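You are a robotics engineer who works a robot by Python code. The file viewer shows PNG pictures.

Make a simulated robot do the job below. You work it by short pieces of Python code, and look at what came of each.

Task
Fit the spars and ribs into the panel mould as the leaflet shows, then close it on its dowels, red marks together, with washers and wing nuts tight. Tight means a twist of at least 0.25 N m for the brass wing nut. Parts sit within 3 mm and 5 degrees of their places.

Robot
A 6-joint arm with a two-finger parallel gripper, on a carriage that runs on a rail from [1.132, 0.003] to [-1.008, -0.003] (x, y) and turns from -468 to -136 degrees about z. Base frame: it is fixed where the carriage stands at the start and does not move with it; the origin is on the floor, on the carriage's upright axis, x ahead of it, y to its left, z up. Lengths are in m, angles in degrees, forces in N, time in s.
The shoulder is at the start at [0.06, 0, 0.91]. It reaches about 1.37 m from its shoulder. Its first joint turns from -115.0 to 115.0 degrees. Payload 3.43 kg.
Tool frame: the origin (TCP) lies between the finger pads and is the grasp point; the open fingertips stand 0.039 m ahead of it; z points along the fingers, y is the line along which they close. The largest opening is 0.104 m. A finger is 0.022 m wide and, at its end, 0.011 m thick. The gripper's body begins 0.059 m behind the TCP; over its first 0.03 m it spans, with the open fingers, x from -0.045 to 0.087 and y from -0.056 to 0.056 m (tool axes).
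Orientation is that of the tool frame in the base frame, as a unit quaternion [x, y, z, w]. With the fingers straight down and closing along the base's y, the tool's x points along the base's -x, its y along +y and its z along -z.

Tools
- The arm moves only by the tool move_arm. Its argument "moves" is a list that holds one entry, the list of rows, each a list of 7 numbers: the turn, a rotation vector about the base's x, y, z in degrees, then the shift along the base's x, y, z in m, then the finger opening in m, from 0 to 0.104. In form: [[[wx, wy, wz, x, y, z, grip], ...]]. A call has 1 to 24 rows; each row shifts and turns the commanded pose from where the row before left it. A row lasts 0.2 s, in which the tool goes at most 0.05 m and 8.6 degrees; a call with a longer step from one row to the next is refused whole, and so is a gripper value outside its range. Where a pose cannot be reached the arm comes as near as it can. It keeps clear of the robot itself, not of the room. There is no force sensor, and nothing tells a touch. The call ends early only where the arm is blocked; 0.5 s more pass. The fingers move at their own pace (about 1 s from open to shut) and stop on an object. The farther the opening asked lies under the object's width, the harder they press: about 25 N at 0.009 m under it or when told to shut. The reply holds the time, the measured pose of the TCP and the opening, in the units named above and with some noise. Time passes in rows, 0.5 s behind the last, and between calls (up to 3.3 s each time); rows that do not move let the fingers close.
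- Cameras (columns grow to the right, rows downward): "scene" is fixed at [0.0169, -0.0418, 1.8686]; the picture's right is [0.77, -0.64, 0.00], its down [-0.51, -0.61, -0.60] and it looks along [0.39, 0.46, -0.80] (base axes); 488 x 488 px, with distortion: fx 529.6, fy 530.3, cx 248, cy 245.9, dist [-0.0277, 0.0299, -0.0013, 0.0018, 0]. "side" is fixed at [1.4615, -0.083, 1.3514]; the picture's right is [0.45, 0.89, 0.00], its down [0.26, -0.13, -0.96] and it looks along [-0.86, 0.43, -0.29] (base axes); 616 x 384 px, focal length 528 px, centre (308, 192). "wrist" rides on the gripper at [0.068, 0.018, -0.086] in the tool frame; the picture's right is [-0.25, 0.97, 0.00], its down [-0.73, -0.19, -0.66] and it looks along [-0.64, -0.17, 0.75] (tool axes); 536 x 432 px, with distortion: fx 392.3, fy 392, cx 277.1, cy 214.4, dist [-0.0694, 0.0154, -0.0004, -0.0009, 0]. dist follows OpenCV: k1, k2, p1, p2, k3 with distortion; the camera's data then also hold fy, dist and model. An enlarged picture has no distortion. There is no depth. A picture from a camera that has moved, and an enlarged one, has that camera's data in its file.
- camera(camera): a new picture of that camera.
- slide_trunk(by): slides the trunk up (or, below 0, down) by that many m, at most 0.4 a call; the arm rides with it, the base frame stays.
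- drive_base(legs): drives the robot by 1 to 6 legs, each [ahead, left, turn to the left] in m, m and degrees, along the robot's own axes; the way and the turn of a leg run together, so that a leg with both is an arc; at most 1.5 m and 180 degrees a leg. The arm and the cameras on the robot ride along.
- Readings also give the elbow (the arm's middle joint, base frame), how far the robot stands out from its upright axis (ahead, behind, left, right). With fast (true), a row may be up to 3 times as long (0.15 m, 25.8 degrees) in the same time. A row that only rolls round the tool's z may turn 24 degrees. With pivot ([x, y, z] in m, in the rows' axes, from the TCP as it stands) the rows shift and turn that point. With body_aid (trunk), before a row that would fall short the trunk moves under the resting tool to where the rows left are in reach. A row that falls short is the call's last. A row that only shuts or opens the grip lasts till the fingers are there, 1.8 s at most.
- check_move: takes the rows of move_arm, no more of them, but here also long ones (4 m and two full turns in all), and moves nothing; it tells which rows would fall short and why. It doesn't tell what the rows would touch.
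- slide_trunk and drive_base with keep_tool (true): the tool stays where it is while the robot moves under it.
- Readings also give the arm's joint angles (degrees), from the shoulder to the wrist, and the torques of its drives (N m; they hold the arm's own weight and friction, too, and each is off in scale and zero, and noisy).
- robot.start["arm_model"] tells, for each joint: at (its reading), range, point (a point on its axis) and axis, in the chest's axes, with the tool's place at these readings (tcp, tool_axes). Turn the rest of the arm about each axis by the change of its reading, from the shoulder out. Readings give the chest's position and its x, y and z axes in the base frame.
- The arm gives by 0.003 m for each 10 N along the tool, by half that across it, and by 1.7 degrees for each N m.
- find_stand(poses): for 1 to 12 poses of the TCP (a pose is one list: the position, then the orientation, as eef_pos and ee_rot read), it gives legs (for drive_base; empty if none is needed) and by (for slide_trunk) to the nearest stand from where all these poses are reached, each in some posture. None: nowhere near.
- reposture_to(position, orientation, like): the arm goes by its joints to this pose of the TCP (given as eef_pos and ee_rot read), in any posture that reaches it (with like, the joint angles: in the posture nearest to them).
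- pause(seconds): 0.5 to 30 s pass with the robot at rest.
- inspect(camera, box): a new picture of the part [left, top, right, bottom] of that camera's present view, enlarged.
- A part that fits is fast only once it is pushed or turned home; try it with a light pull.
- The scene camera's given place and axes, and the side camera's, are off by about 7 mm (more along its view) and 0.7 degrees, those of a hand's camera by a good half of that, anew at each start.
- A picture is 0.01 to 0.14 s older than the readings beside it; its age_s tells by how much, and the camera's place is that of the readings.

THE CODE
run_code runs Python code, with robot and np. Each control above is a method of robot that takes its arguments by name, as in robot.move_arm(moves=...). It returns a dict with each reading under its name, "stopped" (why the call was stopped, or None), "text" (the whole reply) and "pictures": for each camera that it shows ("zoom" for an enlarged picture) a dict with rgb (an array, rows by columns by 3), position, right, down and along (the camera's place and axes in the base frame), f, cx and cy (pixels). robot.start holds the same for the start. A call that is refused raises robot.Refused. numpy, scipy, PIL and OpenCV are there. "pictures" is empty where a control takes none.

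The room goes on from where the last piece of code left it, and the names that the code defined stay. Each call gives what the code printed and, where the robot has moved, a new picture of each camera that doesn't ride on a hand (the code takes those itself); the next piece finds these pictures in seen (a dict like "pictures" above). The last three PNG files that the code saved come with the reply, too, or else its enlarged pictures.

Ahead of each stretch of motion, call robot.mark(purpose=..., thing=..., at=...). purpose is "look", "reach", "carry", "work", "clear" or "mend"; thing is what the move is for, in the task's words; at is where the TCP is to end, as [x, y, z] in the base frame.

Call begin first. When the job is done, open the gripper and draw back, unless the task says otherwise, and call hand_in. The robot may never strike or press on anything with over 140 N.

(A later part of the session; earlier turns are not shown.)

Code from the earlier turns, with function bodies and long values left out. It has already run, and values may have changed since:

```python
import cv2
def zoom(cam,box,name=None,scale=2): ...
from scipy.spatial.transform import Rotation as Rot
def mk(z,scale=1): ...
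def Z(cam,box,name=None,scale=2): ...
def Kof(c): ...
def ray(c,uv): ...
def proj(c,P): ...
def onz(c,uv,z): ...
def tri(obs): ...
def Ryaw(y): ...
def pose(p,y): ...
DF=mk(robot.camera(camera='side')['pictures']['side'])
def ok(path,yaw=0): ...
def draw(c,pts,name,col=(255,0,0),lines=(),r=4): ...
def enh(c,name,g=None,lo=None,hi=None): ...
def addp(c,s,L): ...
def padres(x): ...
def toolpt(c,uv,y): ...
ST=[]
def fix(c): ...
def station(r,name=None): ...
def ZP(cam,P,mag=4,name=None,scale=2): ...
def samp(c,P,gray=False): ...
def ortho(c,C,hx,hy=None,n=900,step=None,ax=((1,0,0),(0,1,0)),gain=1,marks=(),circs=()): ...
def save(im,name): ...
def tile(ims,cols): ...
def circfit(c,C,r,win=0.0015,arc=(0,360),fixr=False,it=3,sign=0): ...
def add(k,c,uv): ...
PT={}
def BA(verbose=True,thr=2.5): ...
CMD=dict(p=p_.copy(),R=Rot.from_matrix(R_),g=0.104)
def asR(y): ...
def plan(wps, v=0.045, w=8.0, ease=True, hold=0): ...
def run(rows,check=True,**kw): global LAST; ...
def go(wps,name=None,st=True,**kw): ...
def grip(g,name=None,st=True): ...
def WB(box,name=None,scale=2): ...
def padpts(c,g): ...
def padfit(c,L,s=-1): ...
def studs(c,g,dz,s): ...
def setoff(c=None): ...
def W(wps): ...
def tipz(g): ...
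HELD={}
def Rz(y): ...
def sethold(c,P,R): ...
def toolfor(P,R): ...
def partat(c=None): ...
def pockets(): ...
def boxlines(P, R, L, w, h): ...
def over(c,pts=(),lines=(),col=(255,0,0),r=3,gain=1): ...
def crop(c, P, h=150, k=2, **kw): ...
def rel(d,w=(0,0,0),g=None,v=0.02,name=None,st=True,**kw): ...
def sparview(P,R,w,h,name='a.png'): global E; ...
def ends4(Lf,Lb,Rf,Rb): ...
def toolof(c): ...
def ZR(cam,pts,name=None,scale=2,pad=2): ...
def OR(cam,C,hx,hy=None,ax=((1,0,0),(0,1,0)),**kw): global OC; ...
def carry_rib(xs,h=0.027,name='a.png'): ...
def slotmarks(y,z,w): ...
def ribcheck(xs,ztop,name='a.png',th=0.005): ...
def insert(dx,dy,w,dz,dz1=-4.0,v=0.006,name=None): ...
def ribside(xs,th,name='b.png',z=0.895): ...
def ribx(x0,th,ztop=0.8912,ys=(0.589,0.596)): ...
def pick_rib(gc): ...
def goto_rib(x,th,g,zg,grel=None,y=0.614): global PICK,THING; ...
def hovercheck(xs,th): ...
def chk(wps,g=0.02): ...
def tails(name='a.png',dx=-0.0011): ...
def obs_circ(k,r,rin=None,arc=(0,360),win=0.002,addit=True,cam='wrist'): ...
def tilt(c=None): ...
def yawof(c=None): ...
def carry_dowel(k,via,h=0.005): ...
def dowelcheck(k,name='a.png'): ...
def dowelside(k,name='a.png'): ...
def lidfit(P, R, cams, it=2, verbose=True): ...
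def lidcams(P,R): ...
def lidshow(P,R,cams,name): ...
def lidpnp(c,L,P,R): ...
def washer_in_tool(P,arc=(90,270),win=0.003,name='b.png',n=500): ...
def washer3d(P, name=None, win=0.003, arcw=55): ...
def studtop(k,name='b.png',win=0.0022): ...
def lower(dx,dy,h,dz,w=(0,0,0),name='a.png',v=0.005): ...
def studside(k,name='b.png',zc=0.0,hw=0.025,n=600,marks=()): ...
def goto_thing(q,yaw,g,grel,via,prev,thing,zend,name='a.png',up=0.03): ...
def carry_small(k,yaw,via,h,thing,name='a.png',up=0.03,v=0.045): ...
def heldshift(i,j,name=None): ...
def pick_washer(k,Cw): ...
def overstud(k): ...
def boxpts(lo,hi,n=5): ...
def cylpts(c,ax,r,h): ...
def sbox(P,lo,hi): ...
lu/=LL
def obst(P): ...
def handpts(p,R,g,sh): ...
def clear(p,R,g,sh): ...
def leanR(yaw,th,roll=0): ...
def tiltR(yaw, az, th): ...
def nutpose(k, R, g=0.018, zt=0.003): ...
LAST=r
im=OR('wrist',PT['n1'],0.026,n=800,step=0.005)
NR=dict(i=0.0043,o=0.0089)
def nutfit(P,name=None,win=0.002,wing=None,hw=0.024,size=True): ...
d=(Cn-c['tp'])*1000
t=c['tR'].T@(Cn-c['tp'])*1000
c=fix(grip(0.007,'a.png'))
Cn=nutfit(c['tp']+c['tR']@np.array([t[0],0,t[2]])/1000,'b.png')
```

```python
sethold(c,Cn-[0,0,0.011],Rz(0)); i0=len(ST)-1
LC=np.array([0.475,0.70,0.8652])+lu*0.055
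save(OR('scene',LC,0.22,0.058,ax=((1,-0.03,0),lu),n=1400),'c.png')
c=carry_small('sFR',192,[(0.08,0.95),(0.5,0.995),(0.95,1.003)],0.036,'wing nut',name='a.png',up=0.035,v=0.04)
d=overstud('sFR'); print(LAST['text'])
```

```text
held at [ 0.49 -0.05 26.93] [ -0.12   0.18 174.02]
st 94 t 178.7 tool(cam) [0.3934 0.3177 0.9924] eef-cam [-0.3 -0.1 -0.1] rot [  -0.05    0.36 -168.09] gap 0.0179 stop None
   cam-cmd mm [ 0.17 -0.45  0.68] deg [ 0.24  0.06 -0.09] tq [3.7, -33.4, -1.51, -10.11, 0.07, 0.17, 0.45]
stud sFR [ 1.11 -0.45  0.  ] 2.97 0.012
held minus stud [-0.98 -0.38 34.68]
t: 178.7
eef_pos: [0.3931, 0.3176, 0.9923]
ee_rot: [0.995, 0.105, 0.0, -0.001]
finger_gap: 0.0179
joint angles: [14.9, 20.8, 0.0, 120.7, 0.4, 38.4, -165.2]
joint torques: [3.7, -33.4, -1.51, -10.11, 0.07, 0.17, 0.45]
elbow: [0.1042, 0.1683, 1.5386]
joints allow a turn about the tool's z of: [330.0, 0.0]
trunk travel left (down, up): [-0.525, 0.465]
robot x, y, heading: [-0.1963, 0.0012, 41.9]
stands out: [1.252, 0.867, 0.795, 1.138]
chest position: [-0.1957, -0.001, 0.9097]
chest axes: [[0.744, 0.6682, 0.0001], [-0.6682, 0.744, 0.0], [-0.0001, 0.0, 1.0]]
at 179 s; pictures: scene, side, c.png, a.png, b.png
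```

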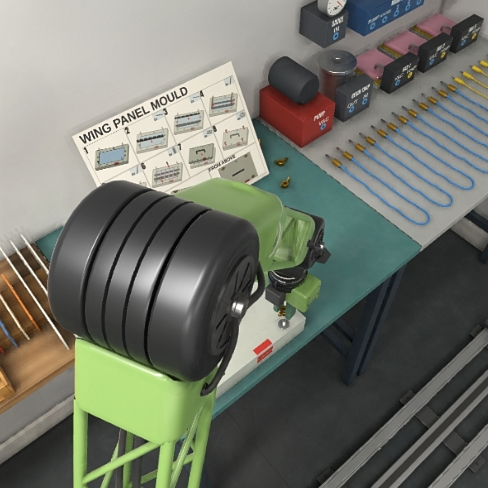

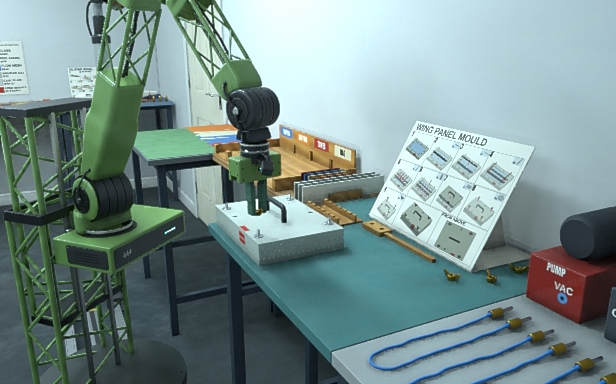

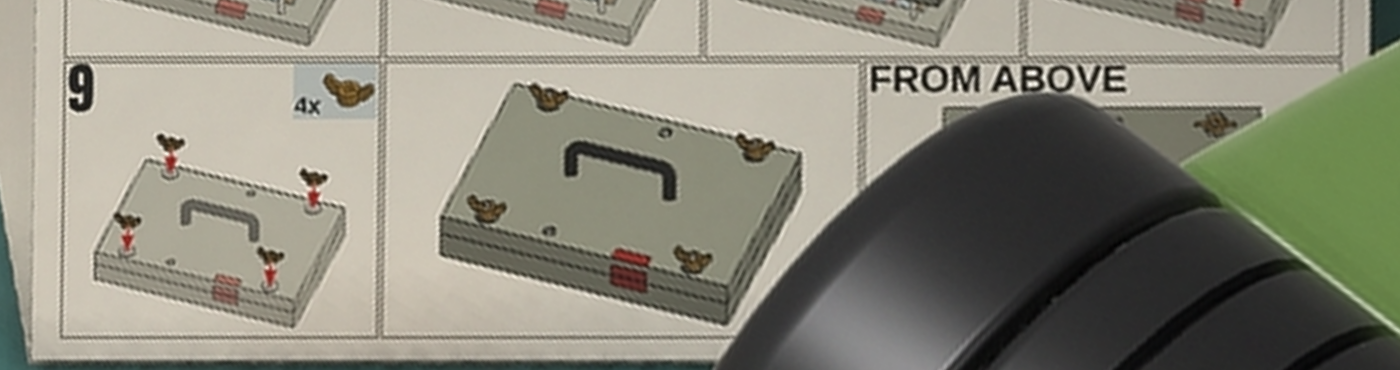

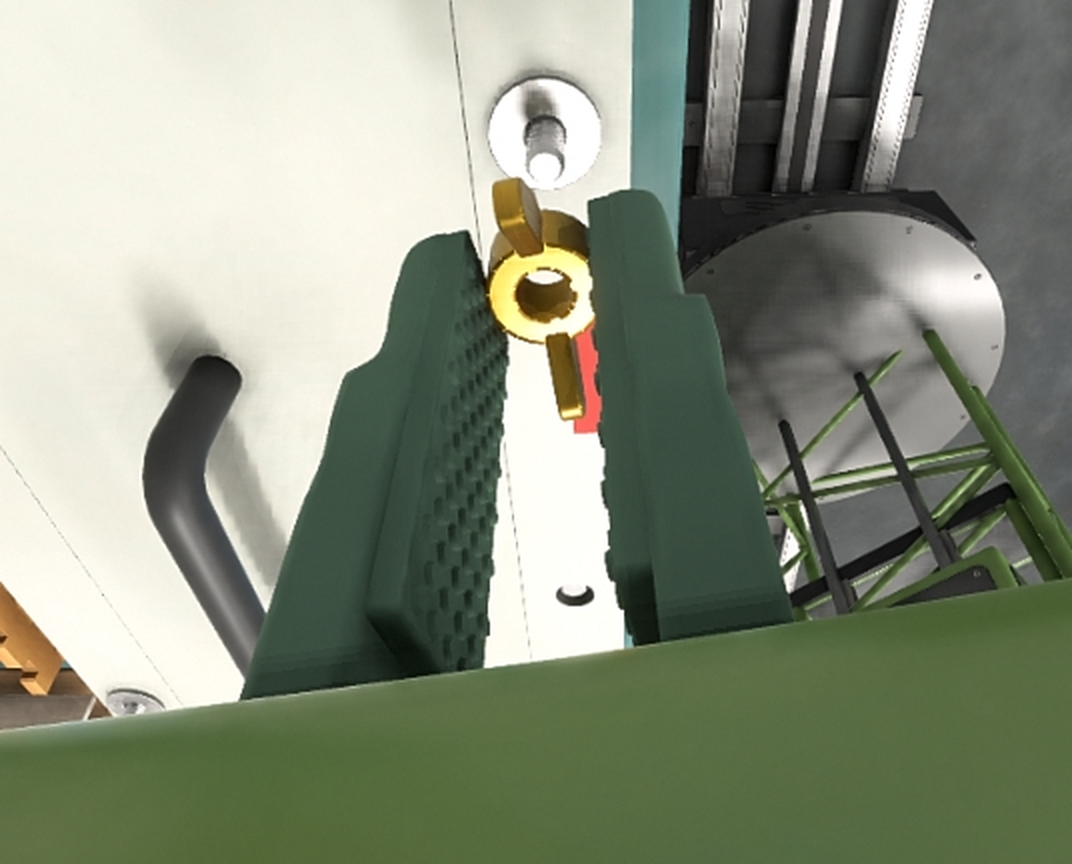

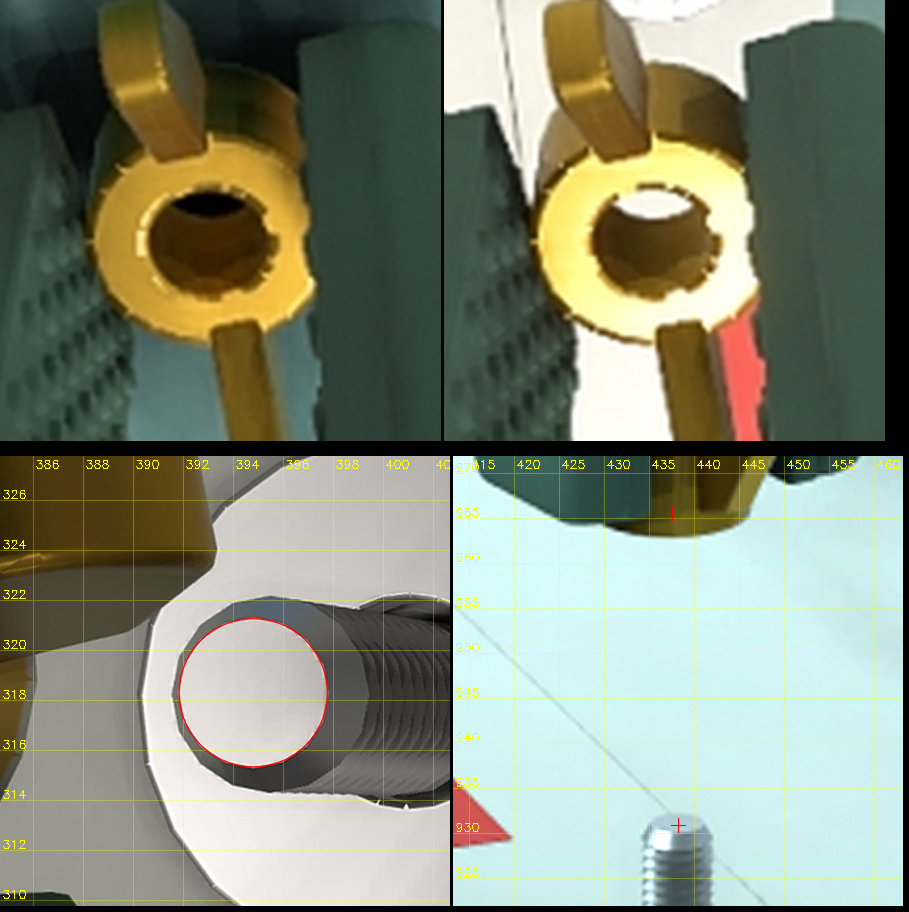

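```python
c=lower(-d[0]-0.15,-d[1],d[2]-1,-38.0,v=0.003)
P,R=partat(); print('nut bottom rel stud',((P-PT['sFR'])*1000).round(2))
Cn=nutfit(P+[0,0,0.011],'b.png')
studside('sFR','c.png',zc=0.003,hw=0.025)
```

```text
st 95 t 180.3 tool(cam) [0.3947 0.3182 0.9555] eef-cam [-0.8 -0.3  0.4] rot [  -0.21    0.06 -168.03] gap 0.0179 stop None
   cam-cmd mm [ 0.62 -0.27  1.73] deg [ 0.03  0.14 -0.03] tq [0.47, -33.33, 0.52, -9.51, 0.46, -0.46, 0.39]
nut bottom rel stud [ 1.38 -0.37 -2.27]
nut r 4.705 9.387 e 0.124 C [0.3948 0.3183 0.9396] C3 [0.3994 0.318  0.947 ] rel tcp [ 4.76 -0.27 -8.5 ] in tool [4.62 1.26 8.49]
at 180 s; pictures: scene, side, a.png, b.png, c.png
```

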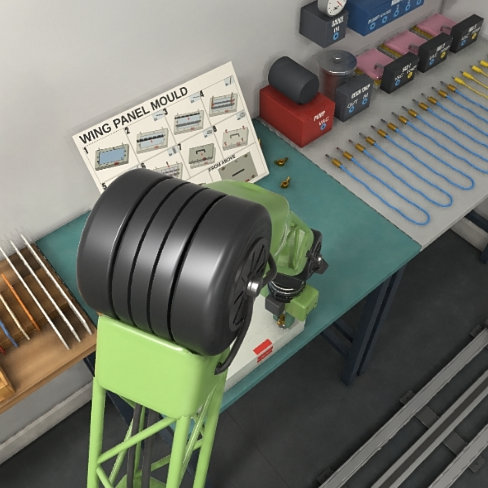

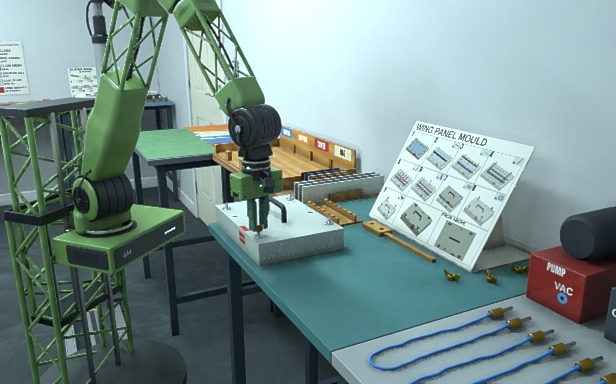

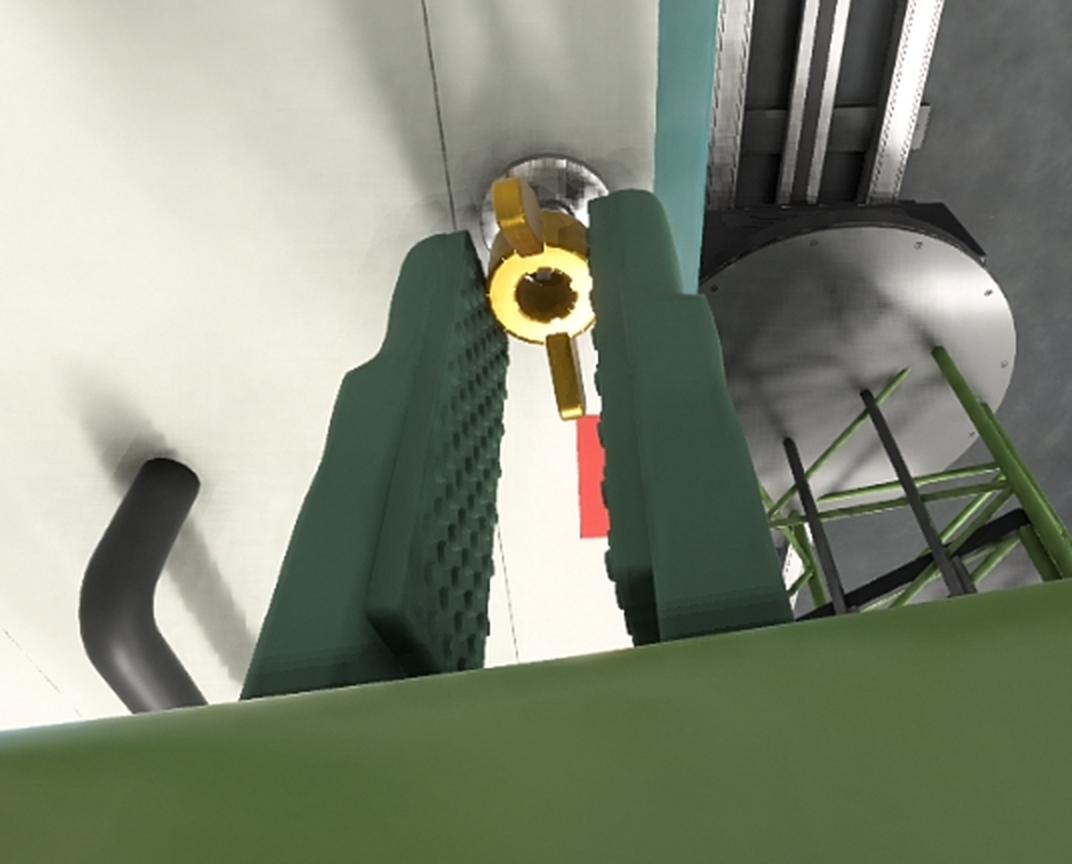

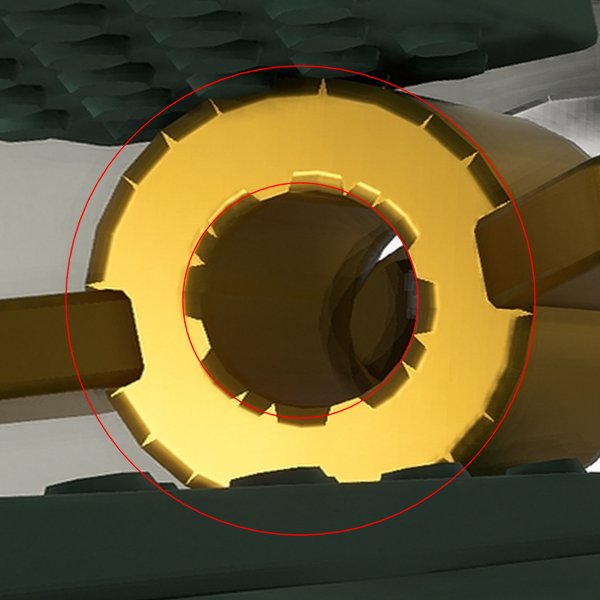

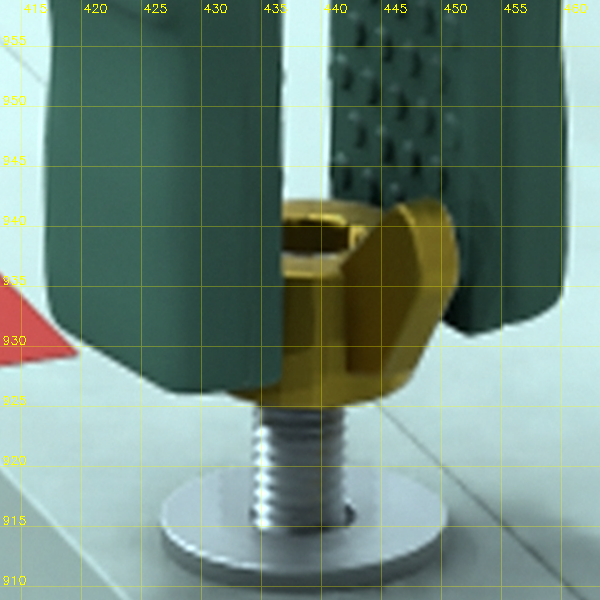

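```python
def sideimg(k,n=600,hw=0.015,zc=-0.002):
    P=PT[k]; d=DF['p']-P; d[2]=0; d/=np.linalg.norm(d); ex=np.array([-d[1],d[0],0])
    return OR('side',P+[0,0,zc],hw,hw,ax=(ex,(0,0,1)),n=n,gain=1.3,step=0.002)
S0=sideimg('sFR')
def rollrows(ang,g,dzs=None,ecc=None,n=None):
    n=n or int(np.ceil(abs(ang)/23.8)); rows=[]; R=CMD['R']; e=np.zeros(3) if ecc is None else np.array([ecc[0],ecc[1],0])
    dzs=np.zeros(n) if dzs is None else (np.full(n,dzs/n) if np.isscalar(dzs) else np.array(dzs))
    for i in range(n):
        R2=Rot.from_rotvec([0,0,ang/n],degrees=True)*R; s=R.apply(e)-R2.apply(e); R=R2
        rows.append([0.,0.,float(ang/n),float(s[0]),float(s[1]),float(dzs[i]/1000),g])
    return rows
robot.mark(purpose='work',thing='wing nut',at=[0.3945,0.3183,0.943])
rows=rollrows(-330,0.007,[-0.5]*3+[-1.4/11]*11,HELD['p'])
try:
    r=run(rows)
except robot.Refused as e:
    print('refused',e); r=None
if r:
    c=station(r,'a.png'); print(r['text']); print('cam-cmd',((c['tp']-CMD['p'])*1000).round(2))
    save(tile([S0,sideimg('sFR')],2),'b.png')
```

```text
st 96 t 184.5 tool(cam) [0.3936 0.3189 0.9523] eef-cam [ 0.4  0.1 -0.1] rot [  -0.24    0.03 -137.97] gap 0.0179 stop None
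t: 184.5
eef_pos: [0.394, 0.319, 0.9522]
ee_rot: [0.933, 0.359, -0.002, 0.0]
finger_gap: 0.0179
joint angles: [14.8, 23.6, 0.0, 122.7, 0.1, 33.9, 165.1]
joint torques: [1.99, -34.51, -1.58, -9.06, 0.36, -0.17, -0.03]
elbow: [0.1305, 0.1865, 1.5228]
joints allow a turn about the tool's z of: [0.0, -330.0]
trunk travel left (down, up): [-0.525, 0.465]
robot x, y, heading: [-0.1962, 0.0012, 41.9]
stands out: [1.252, 0.867, 0.795, 1.138]
chest position: [-0.1956, -0.001, 0.9097]
chest axes: [[0.7439, 0.6683, -0.0001], [-0.6683, 0.7439, 0.0], [0.0001, 0.0, 1.0]]
cam-cmd [-0.6   0.61  1.45]
at 184 s; pictures: scene, side, a.png, b.png
```

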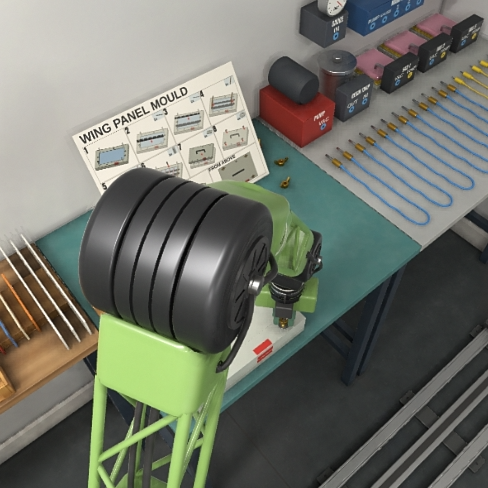

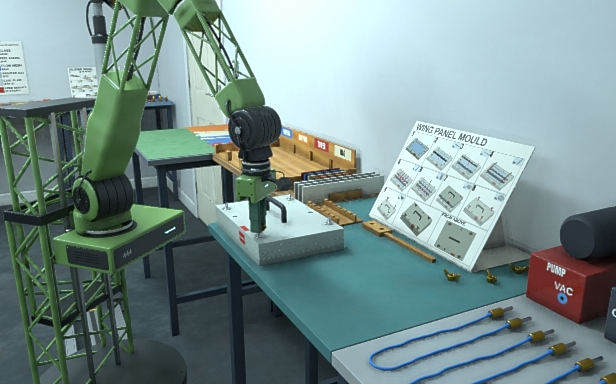

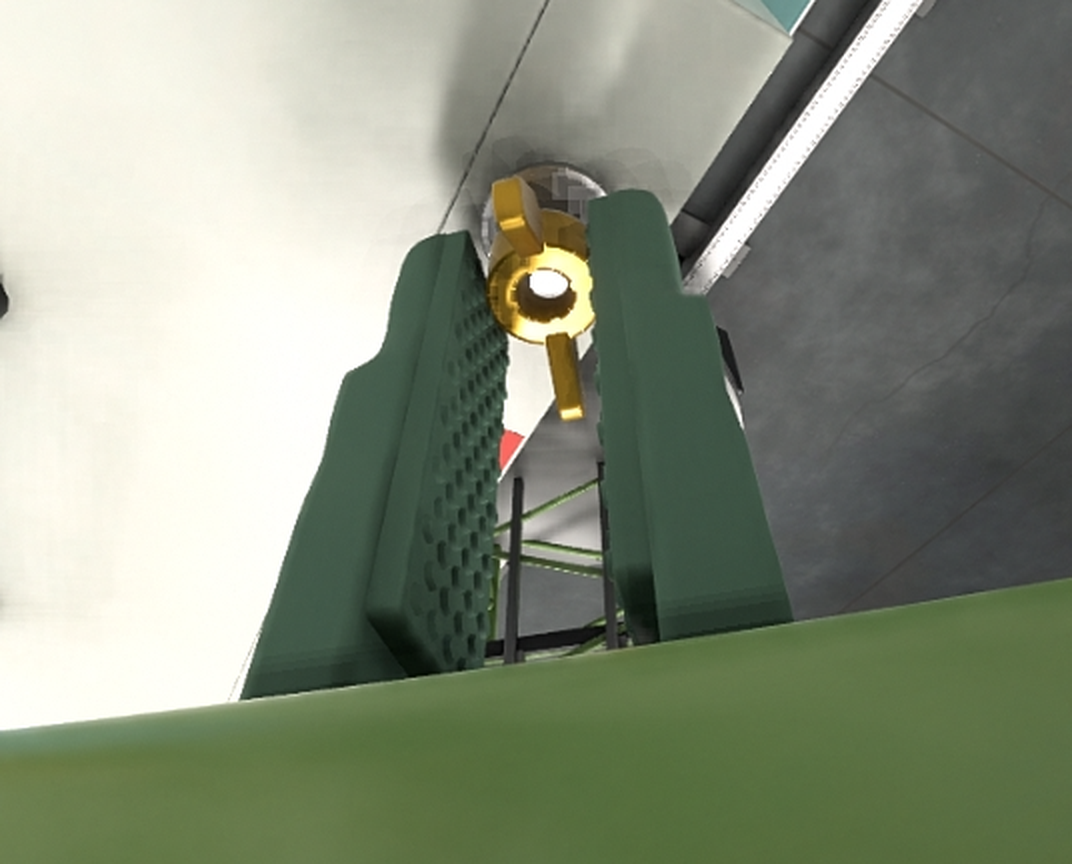

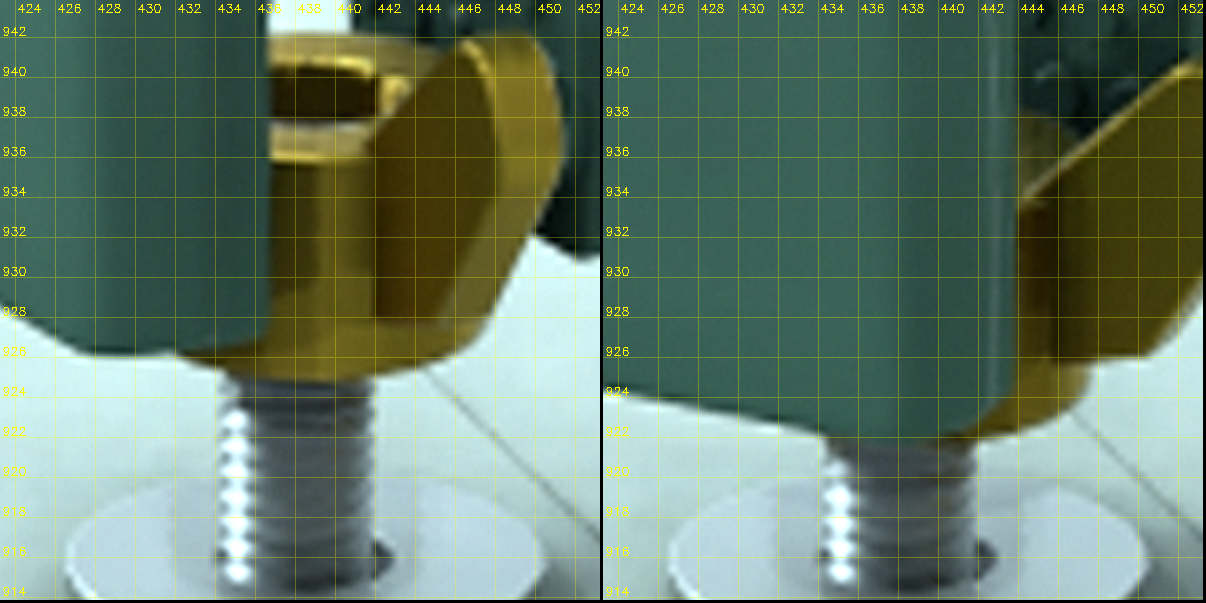

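```python
S1=sideimg('sFR')
grip(0.048,st=False)
S2=sideimg('sFR')
r=run(rollrows(330,0.048))
c=station(r,'a.png'); print('cam-cmd',((c['tp']-CMD['p'])*1000).round(2),r['joint torques'])
save(tile([S1,S2,sideimg('sFR')],3),'b.png')
save(OR('wrist',PT['sFR']+[0,0,0.0055],0.026,n=800,step=0.005),'c.png')
```

```text
st 97 t 190.0 tool(cam) [0.3933 0.3191 0.9523] eef-cam [-0.2 -0.1  0.6] rot [  -0.09   -0.06 -167.82] gap 0.0481 stop None
cam-cmd [-0.91  0.81  1.47] [3.54, -36.69, -2.25, -6.99, 0.04, -0.06, 0.63]
at 190 s; pictures: scene, side, a.png, b.png, c.png
```

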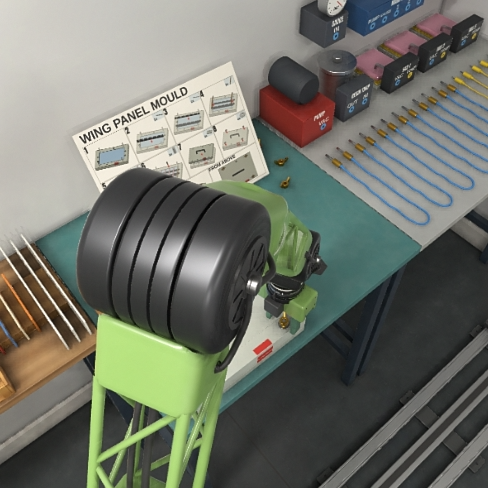

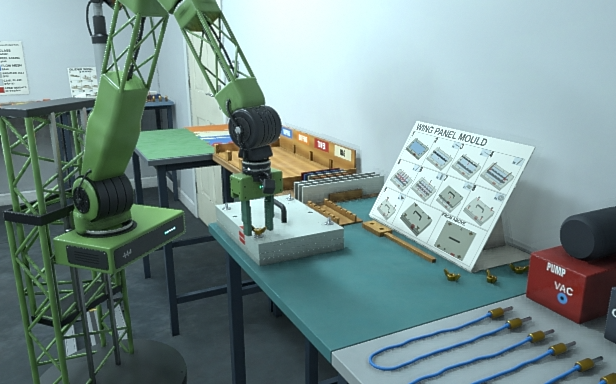

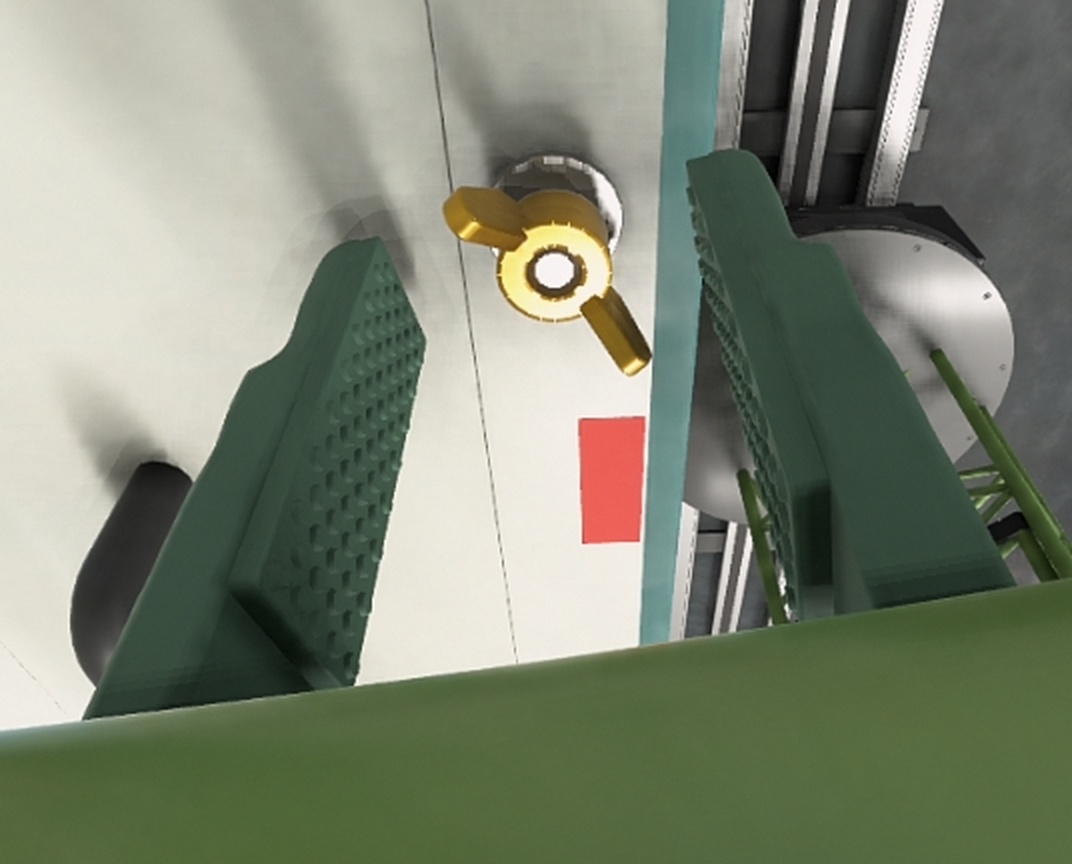

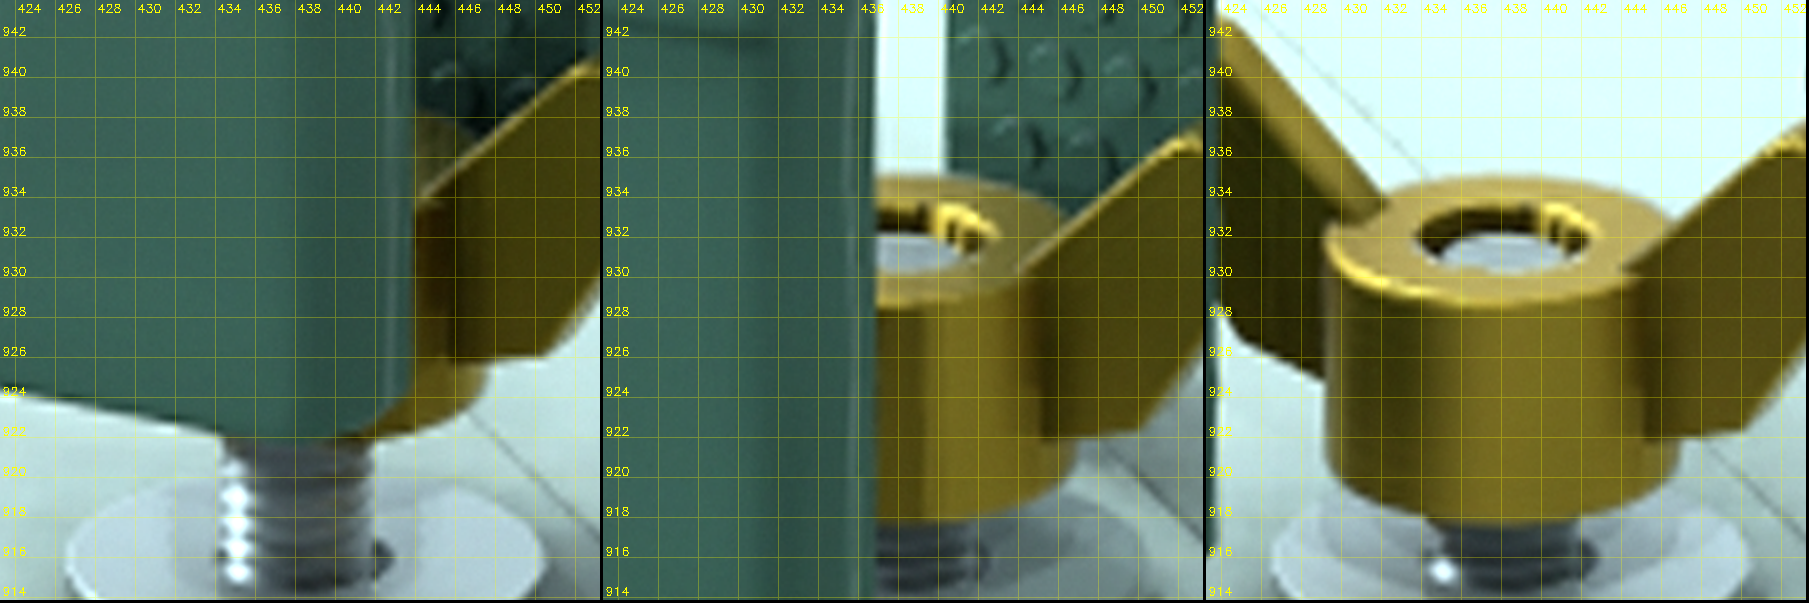

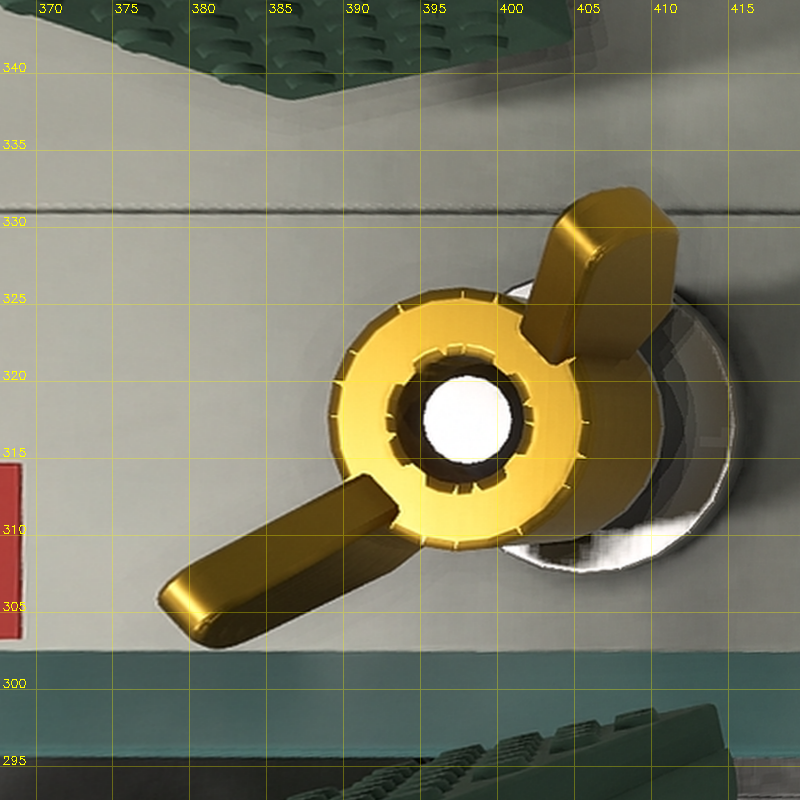

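```python
Cs,o=studtop('sFR',None,win=0.002); c=fix(ST[-1]['full']); d=(Cs-c['tp'])*1000; print(d.round(2))
assert np.hypot(d[0],d[1])<2.2
S2=sideimg('sFR',zc=-0.004)
rows=[[0,0,0,d[0]*0.8/1000,d[1]*0.8/1000,-0.0034,0.048],[0,0,0,0,0,0,0.007]]
r=run(rows); print(r['finger_gap'])
c=station(r,'c.png')
r=run(rollrows(-330,0.007,[-0.6]*2+[-1.0/12]*12))
c=station(r,'a.png'); print('cam-cmd',((c['tp']-CMD['p'])*1000).round(2),r['joint torques'],r['joint angles'])
save(tile([S2,sideimg('sFR',zc=-0.004)],2),'b.png')
```

```text
stud sFR [ 1.16 -1.12  0.  ] 2.97 0.012
[  1.57  -1.44 -21.5 ]
0.0173
st 98 t 190.9 tool(cam) [0.3944 0.3184 0.9492] eef-cam [-0.5  0.5 -0.5] rot [   0.02   -0.27 -167.91] gap 0.0173 stop None
st 99 t 195.1 tool(cam) [0.3948 0.3182 0.9481] eef-cam [-0.3 -0.1 -0.3] rot [  -0.03   -0.04 -138.26] gap 0.0173 stop None
cam-cmd [-0.61  1.08  2.85] [1.59, -32.79, -0.35, -6.2, -0.12, 0.13, 0.16] [14.8, 24.0, 0.0, 123.0, 0.0, 33.1, 165.3]
at 195 s; pictures: scene, side, c.png, a.png, b.png
```

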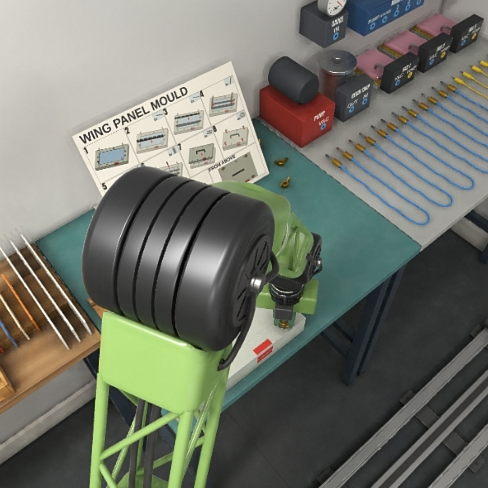

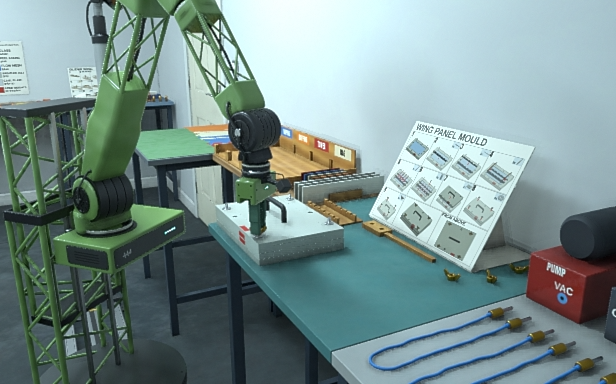

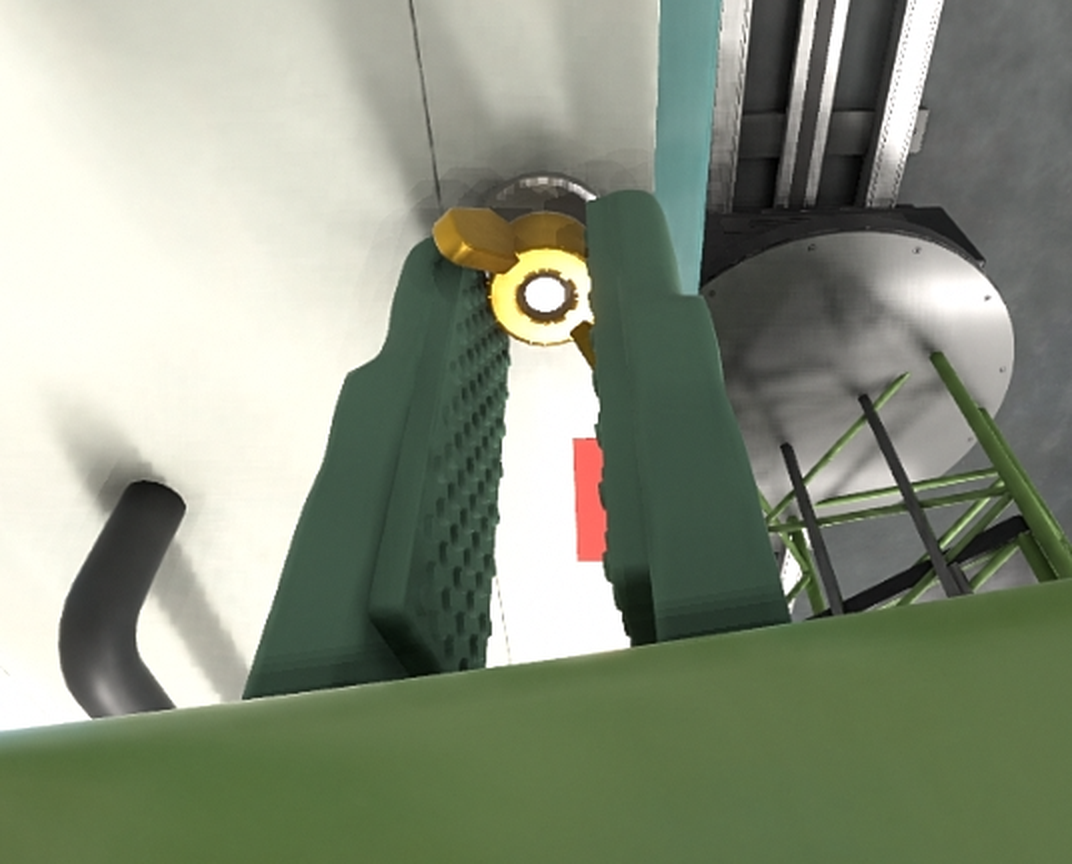

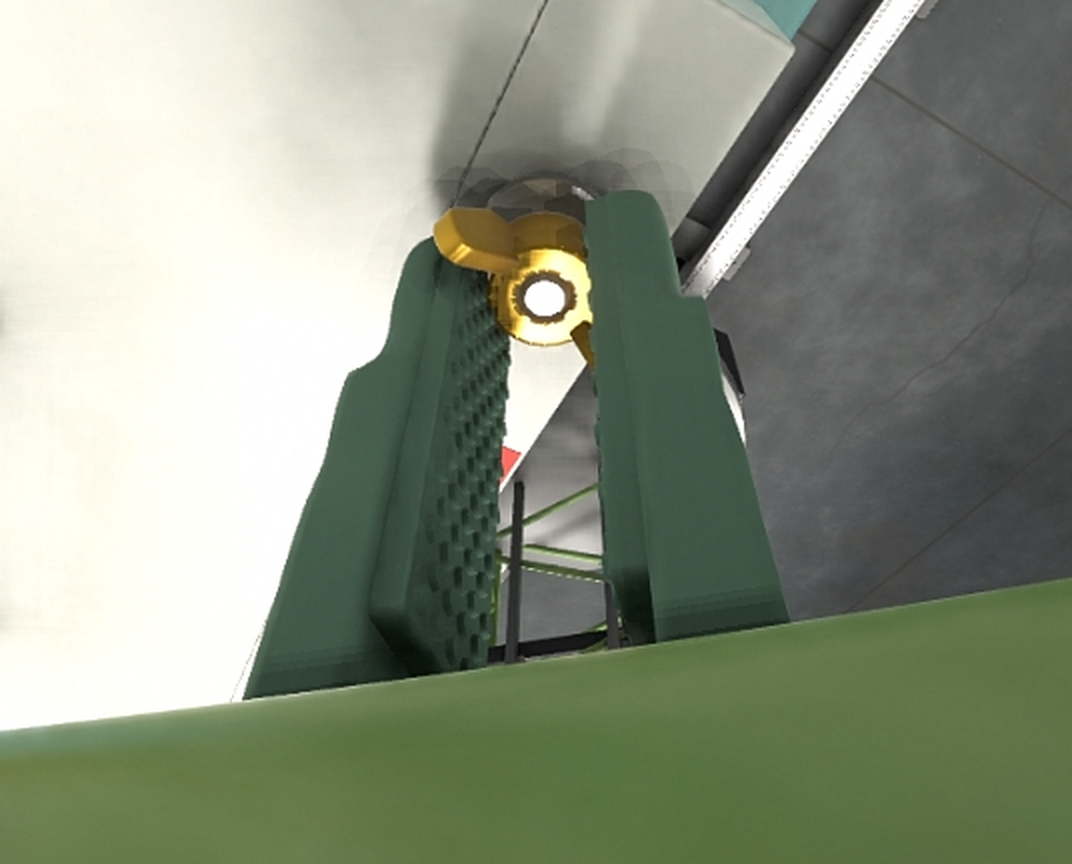

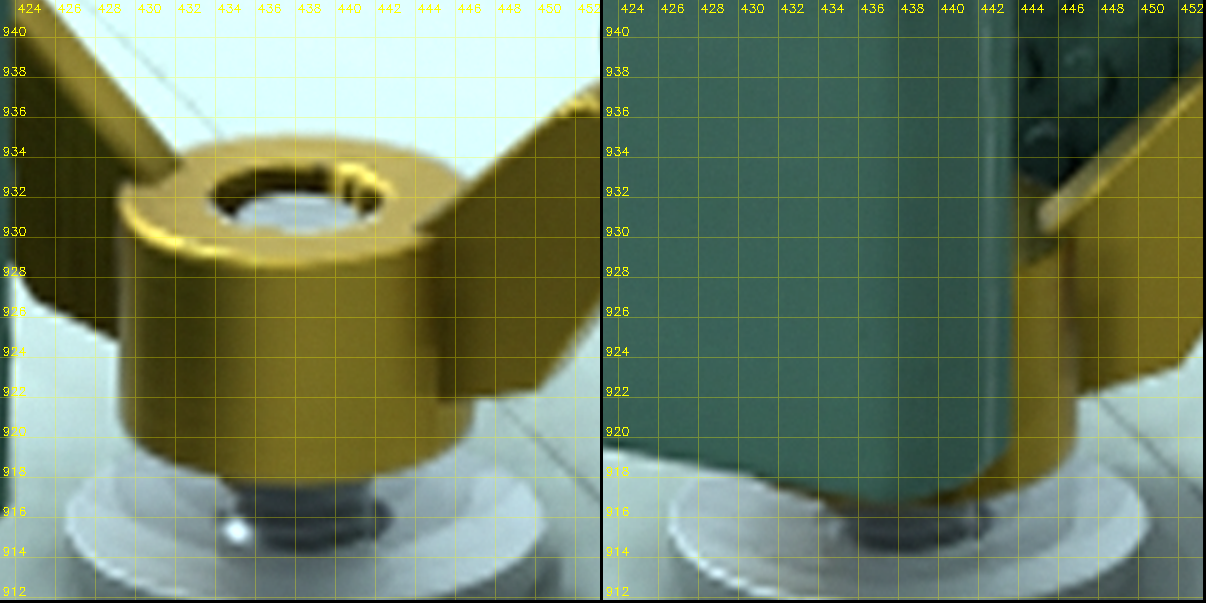

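```python
for a in (3,4,5,6): print(a,robot.check_move(moves=[[[0,0,-a,0,0,0,0.007]]])['text'][:150])
q=robot.camera(camera='side'); print({k:v for k,v in q.items() if k not in('pictures',)})
def back(T,dz=0.,g=0.048,name=None):
    r=run([[0.]*6+[g]]+rollrows(T,g,dz)); c=station(r,name); print('   back cam-cmd',((c['tp']-CMD['p'])*1000).round(2),'j6',r['joint angles'][-1],'tq6',r['joint torques'][-1]); return c
def turn(S,press=0.,g=0.007,close=True,name=None,n=None):
    rows=rollrows(-S,g,-1.25*S/360,n=n); rows[0][5]-=press/1000
    r=run(([[0.]*6+[g]] if close else [])+rows); c=station(r,name)
    lag=(Rot.from_matrix(c['tR'])*CMD['R'].inv()).as_rotvec(degrees=True)[2]
    print('   turn cam-cmd',((c['tp']-CMD['p'])*1000).round(2),'lag %.2f'%lag,'j6',r['joint angles'][-1],'tq6',r['joint torques'][-1],'gap',r['finger_gap']); return c
c=back(238,1.0,name='a.png')
save(OR('wrist',PT['sFR']+[0,0,-0.0002],0.026,n=800,step=0.005),'c.png'); save(sideimg('sFR',zc=-0.004),'b.png'); print(yawof(c))
```

```text
3 every row is in reach
4 every row is in reach
5 every row is in reach
6 every row is in reach
{'stopped': None, 'text': 'taken', 'taken': ''}
st 100 t 198.9 tool(cam) [0.3941 0.318  0.9482] eef-cam [-0.9  0.4 -0.3] rot [ -0.15  -0.09 100.31] gap 0.0482 stop None
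   back cam-cmd [-1.36  0.92  1.98] j6 -73.0 tq6 0.15
100.3125986992077
at 199 s; pictures: scene, side, a.png, c.png, b.png
```

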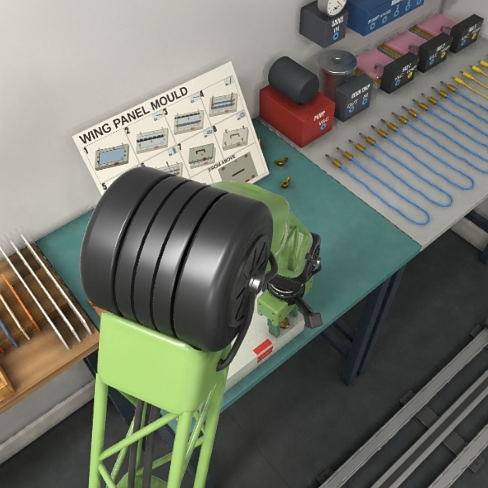

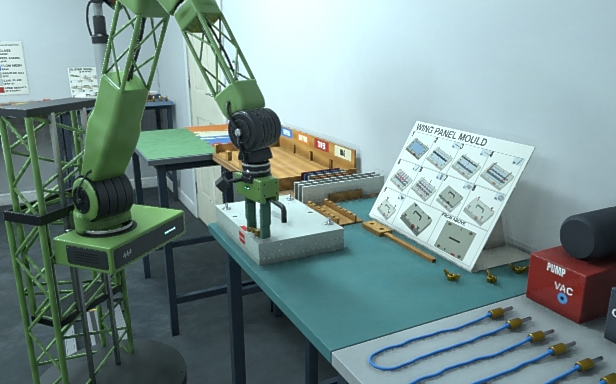

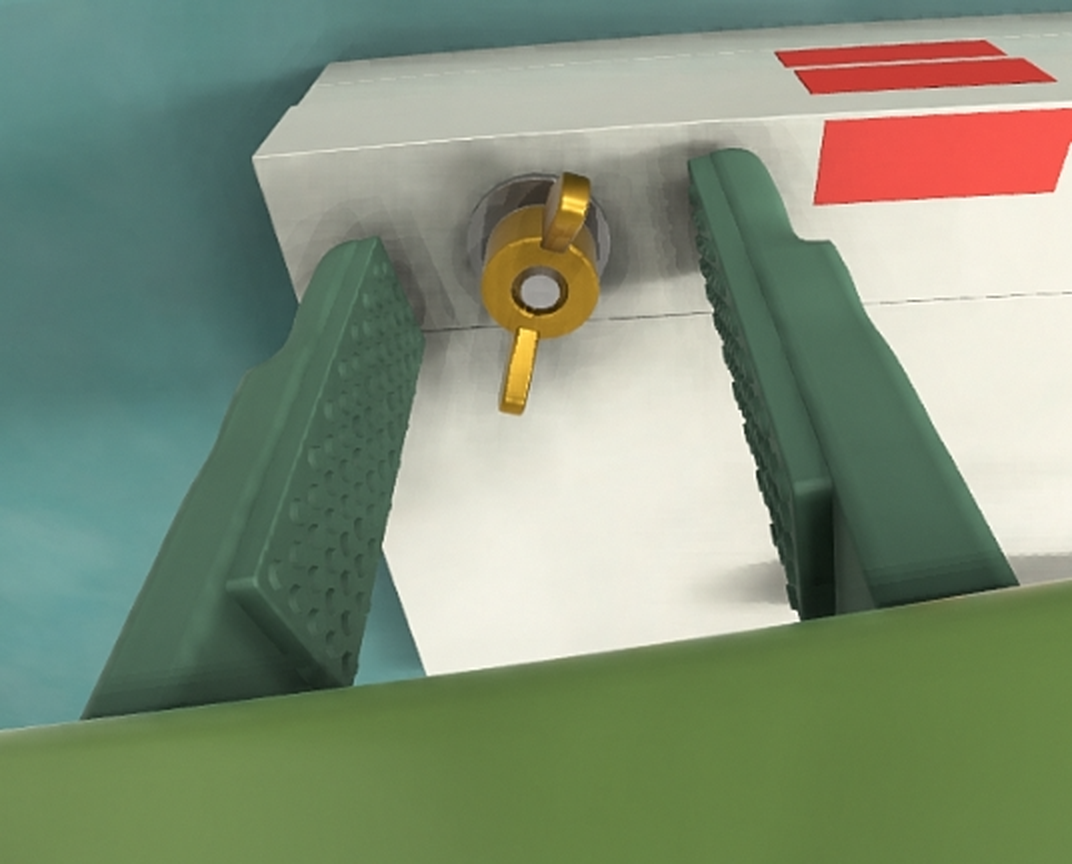

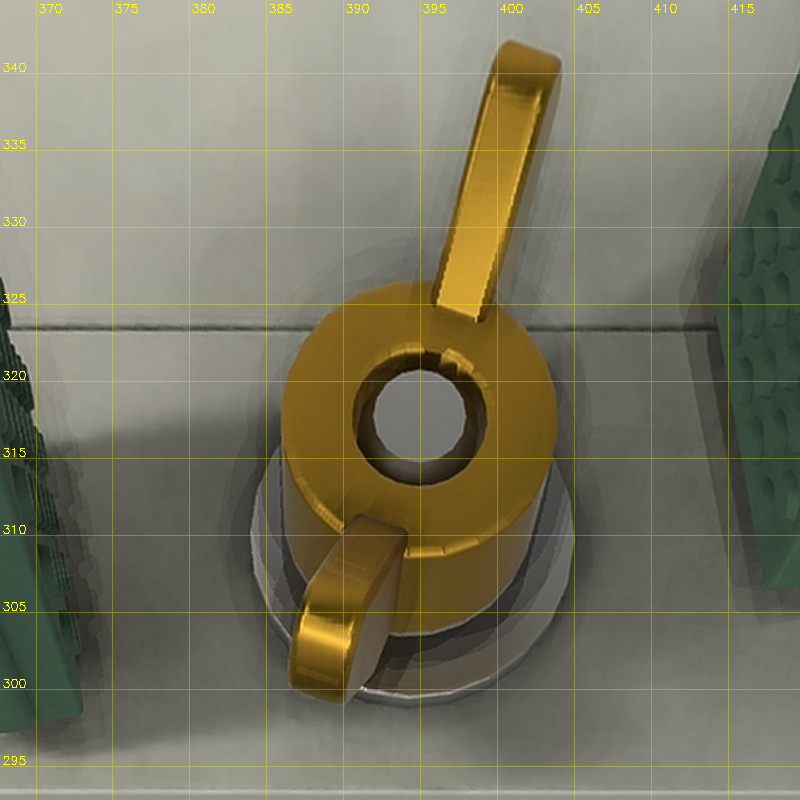

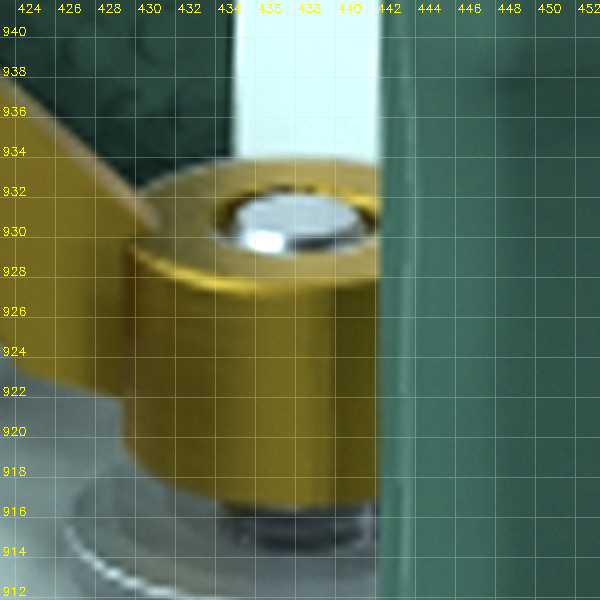

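```python
c=turn(243); c=back(340); A=sideimg('sFR',zc=-0.004)
c=turn(340); c=back(340,name='a.png'); B=sideimg('sFR',zc=-0.004)
save(tile([A,B],2),'b.png'); save(OR('wrist',PT['sFR']+[0,0,-0.0022],0.026,n=800,step=0.005),'c.png'); print(yawof(c))
```

```text
st 101 t 202.6 tool(cam) [0.3941 0.3175 0.9467] eef-cam [-0.4  0.4  0.5] rot [   0.05   -0.09 -142.89] gap 0.0169 stop None
   turn cam-cmd [-1.39  0.4   1.26] lag 0.11 j6 170.2 tq6 0.09 gap 0.0169
st 102 t 207.6 tool(cam) [0.3937 0.3178 0.9462] eef-cam [-0.3  0.1  0.2] rot [   0.08    0.04 -162.85] gap 0.048 stop None
   back cam-cmd [-1.74  0.72  0.8 ] j6 -170.2 tq6 0.39
st 103 t 212.6 tool(cam) [0.393  0.3181 0.9442] eef-cam [-0.8 -0.3  0.3] rot [   0.22   -0.02 -143.17] gap 0.018 stop None
   turn cam-cmd [-2.47  0.97  0.01] lag -0.17 j6 170.5 tq6 0.59 gap 0.018
st 104 t 217.6 tool(cam) [0.3948 0.318  0.9445] eef-cam [ 0.4  0.5 -0.6] rot [  -0.23   -0.21 -162.76] gap 0.0479 stop None
   back cam-cmd [-0.63  0.87  0.25] j6 -170.0 tq6 0.33
-162.7627467959623
at 218 s; pictures: scene, side, a.png, b.png, c.png
```

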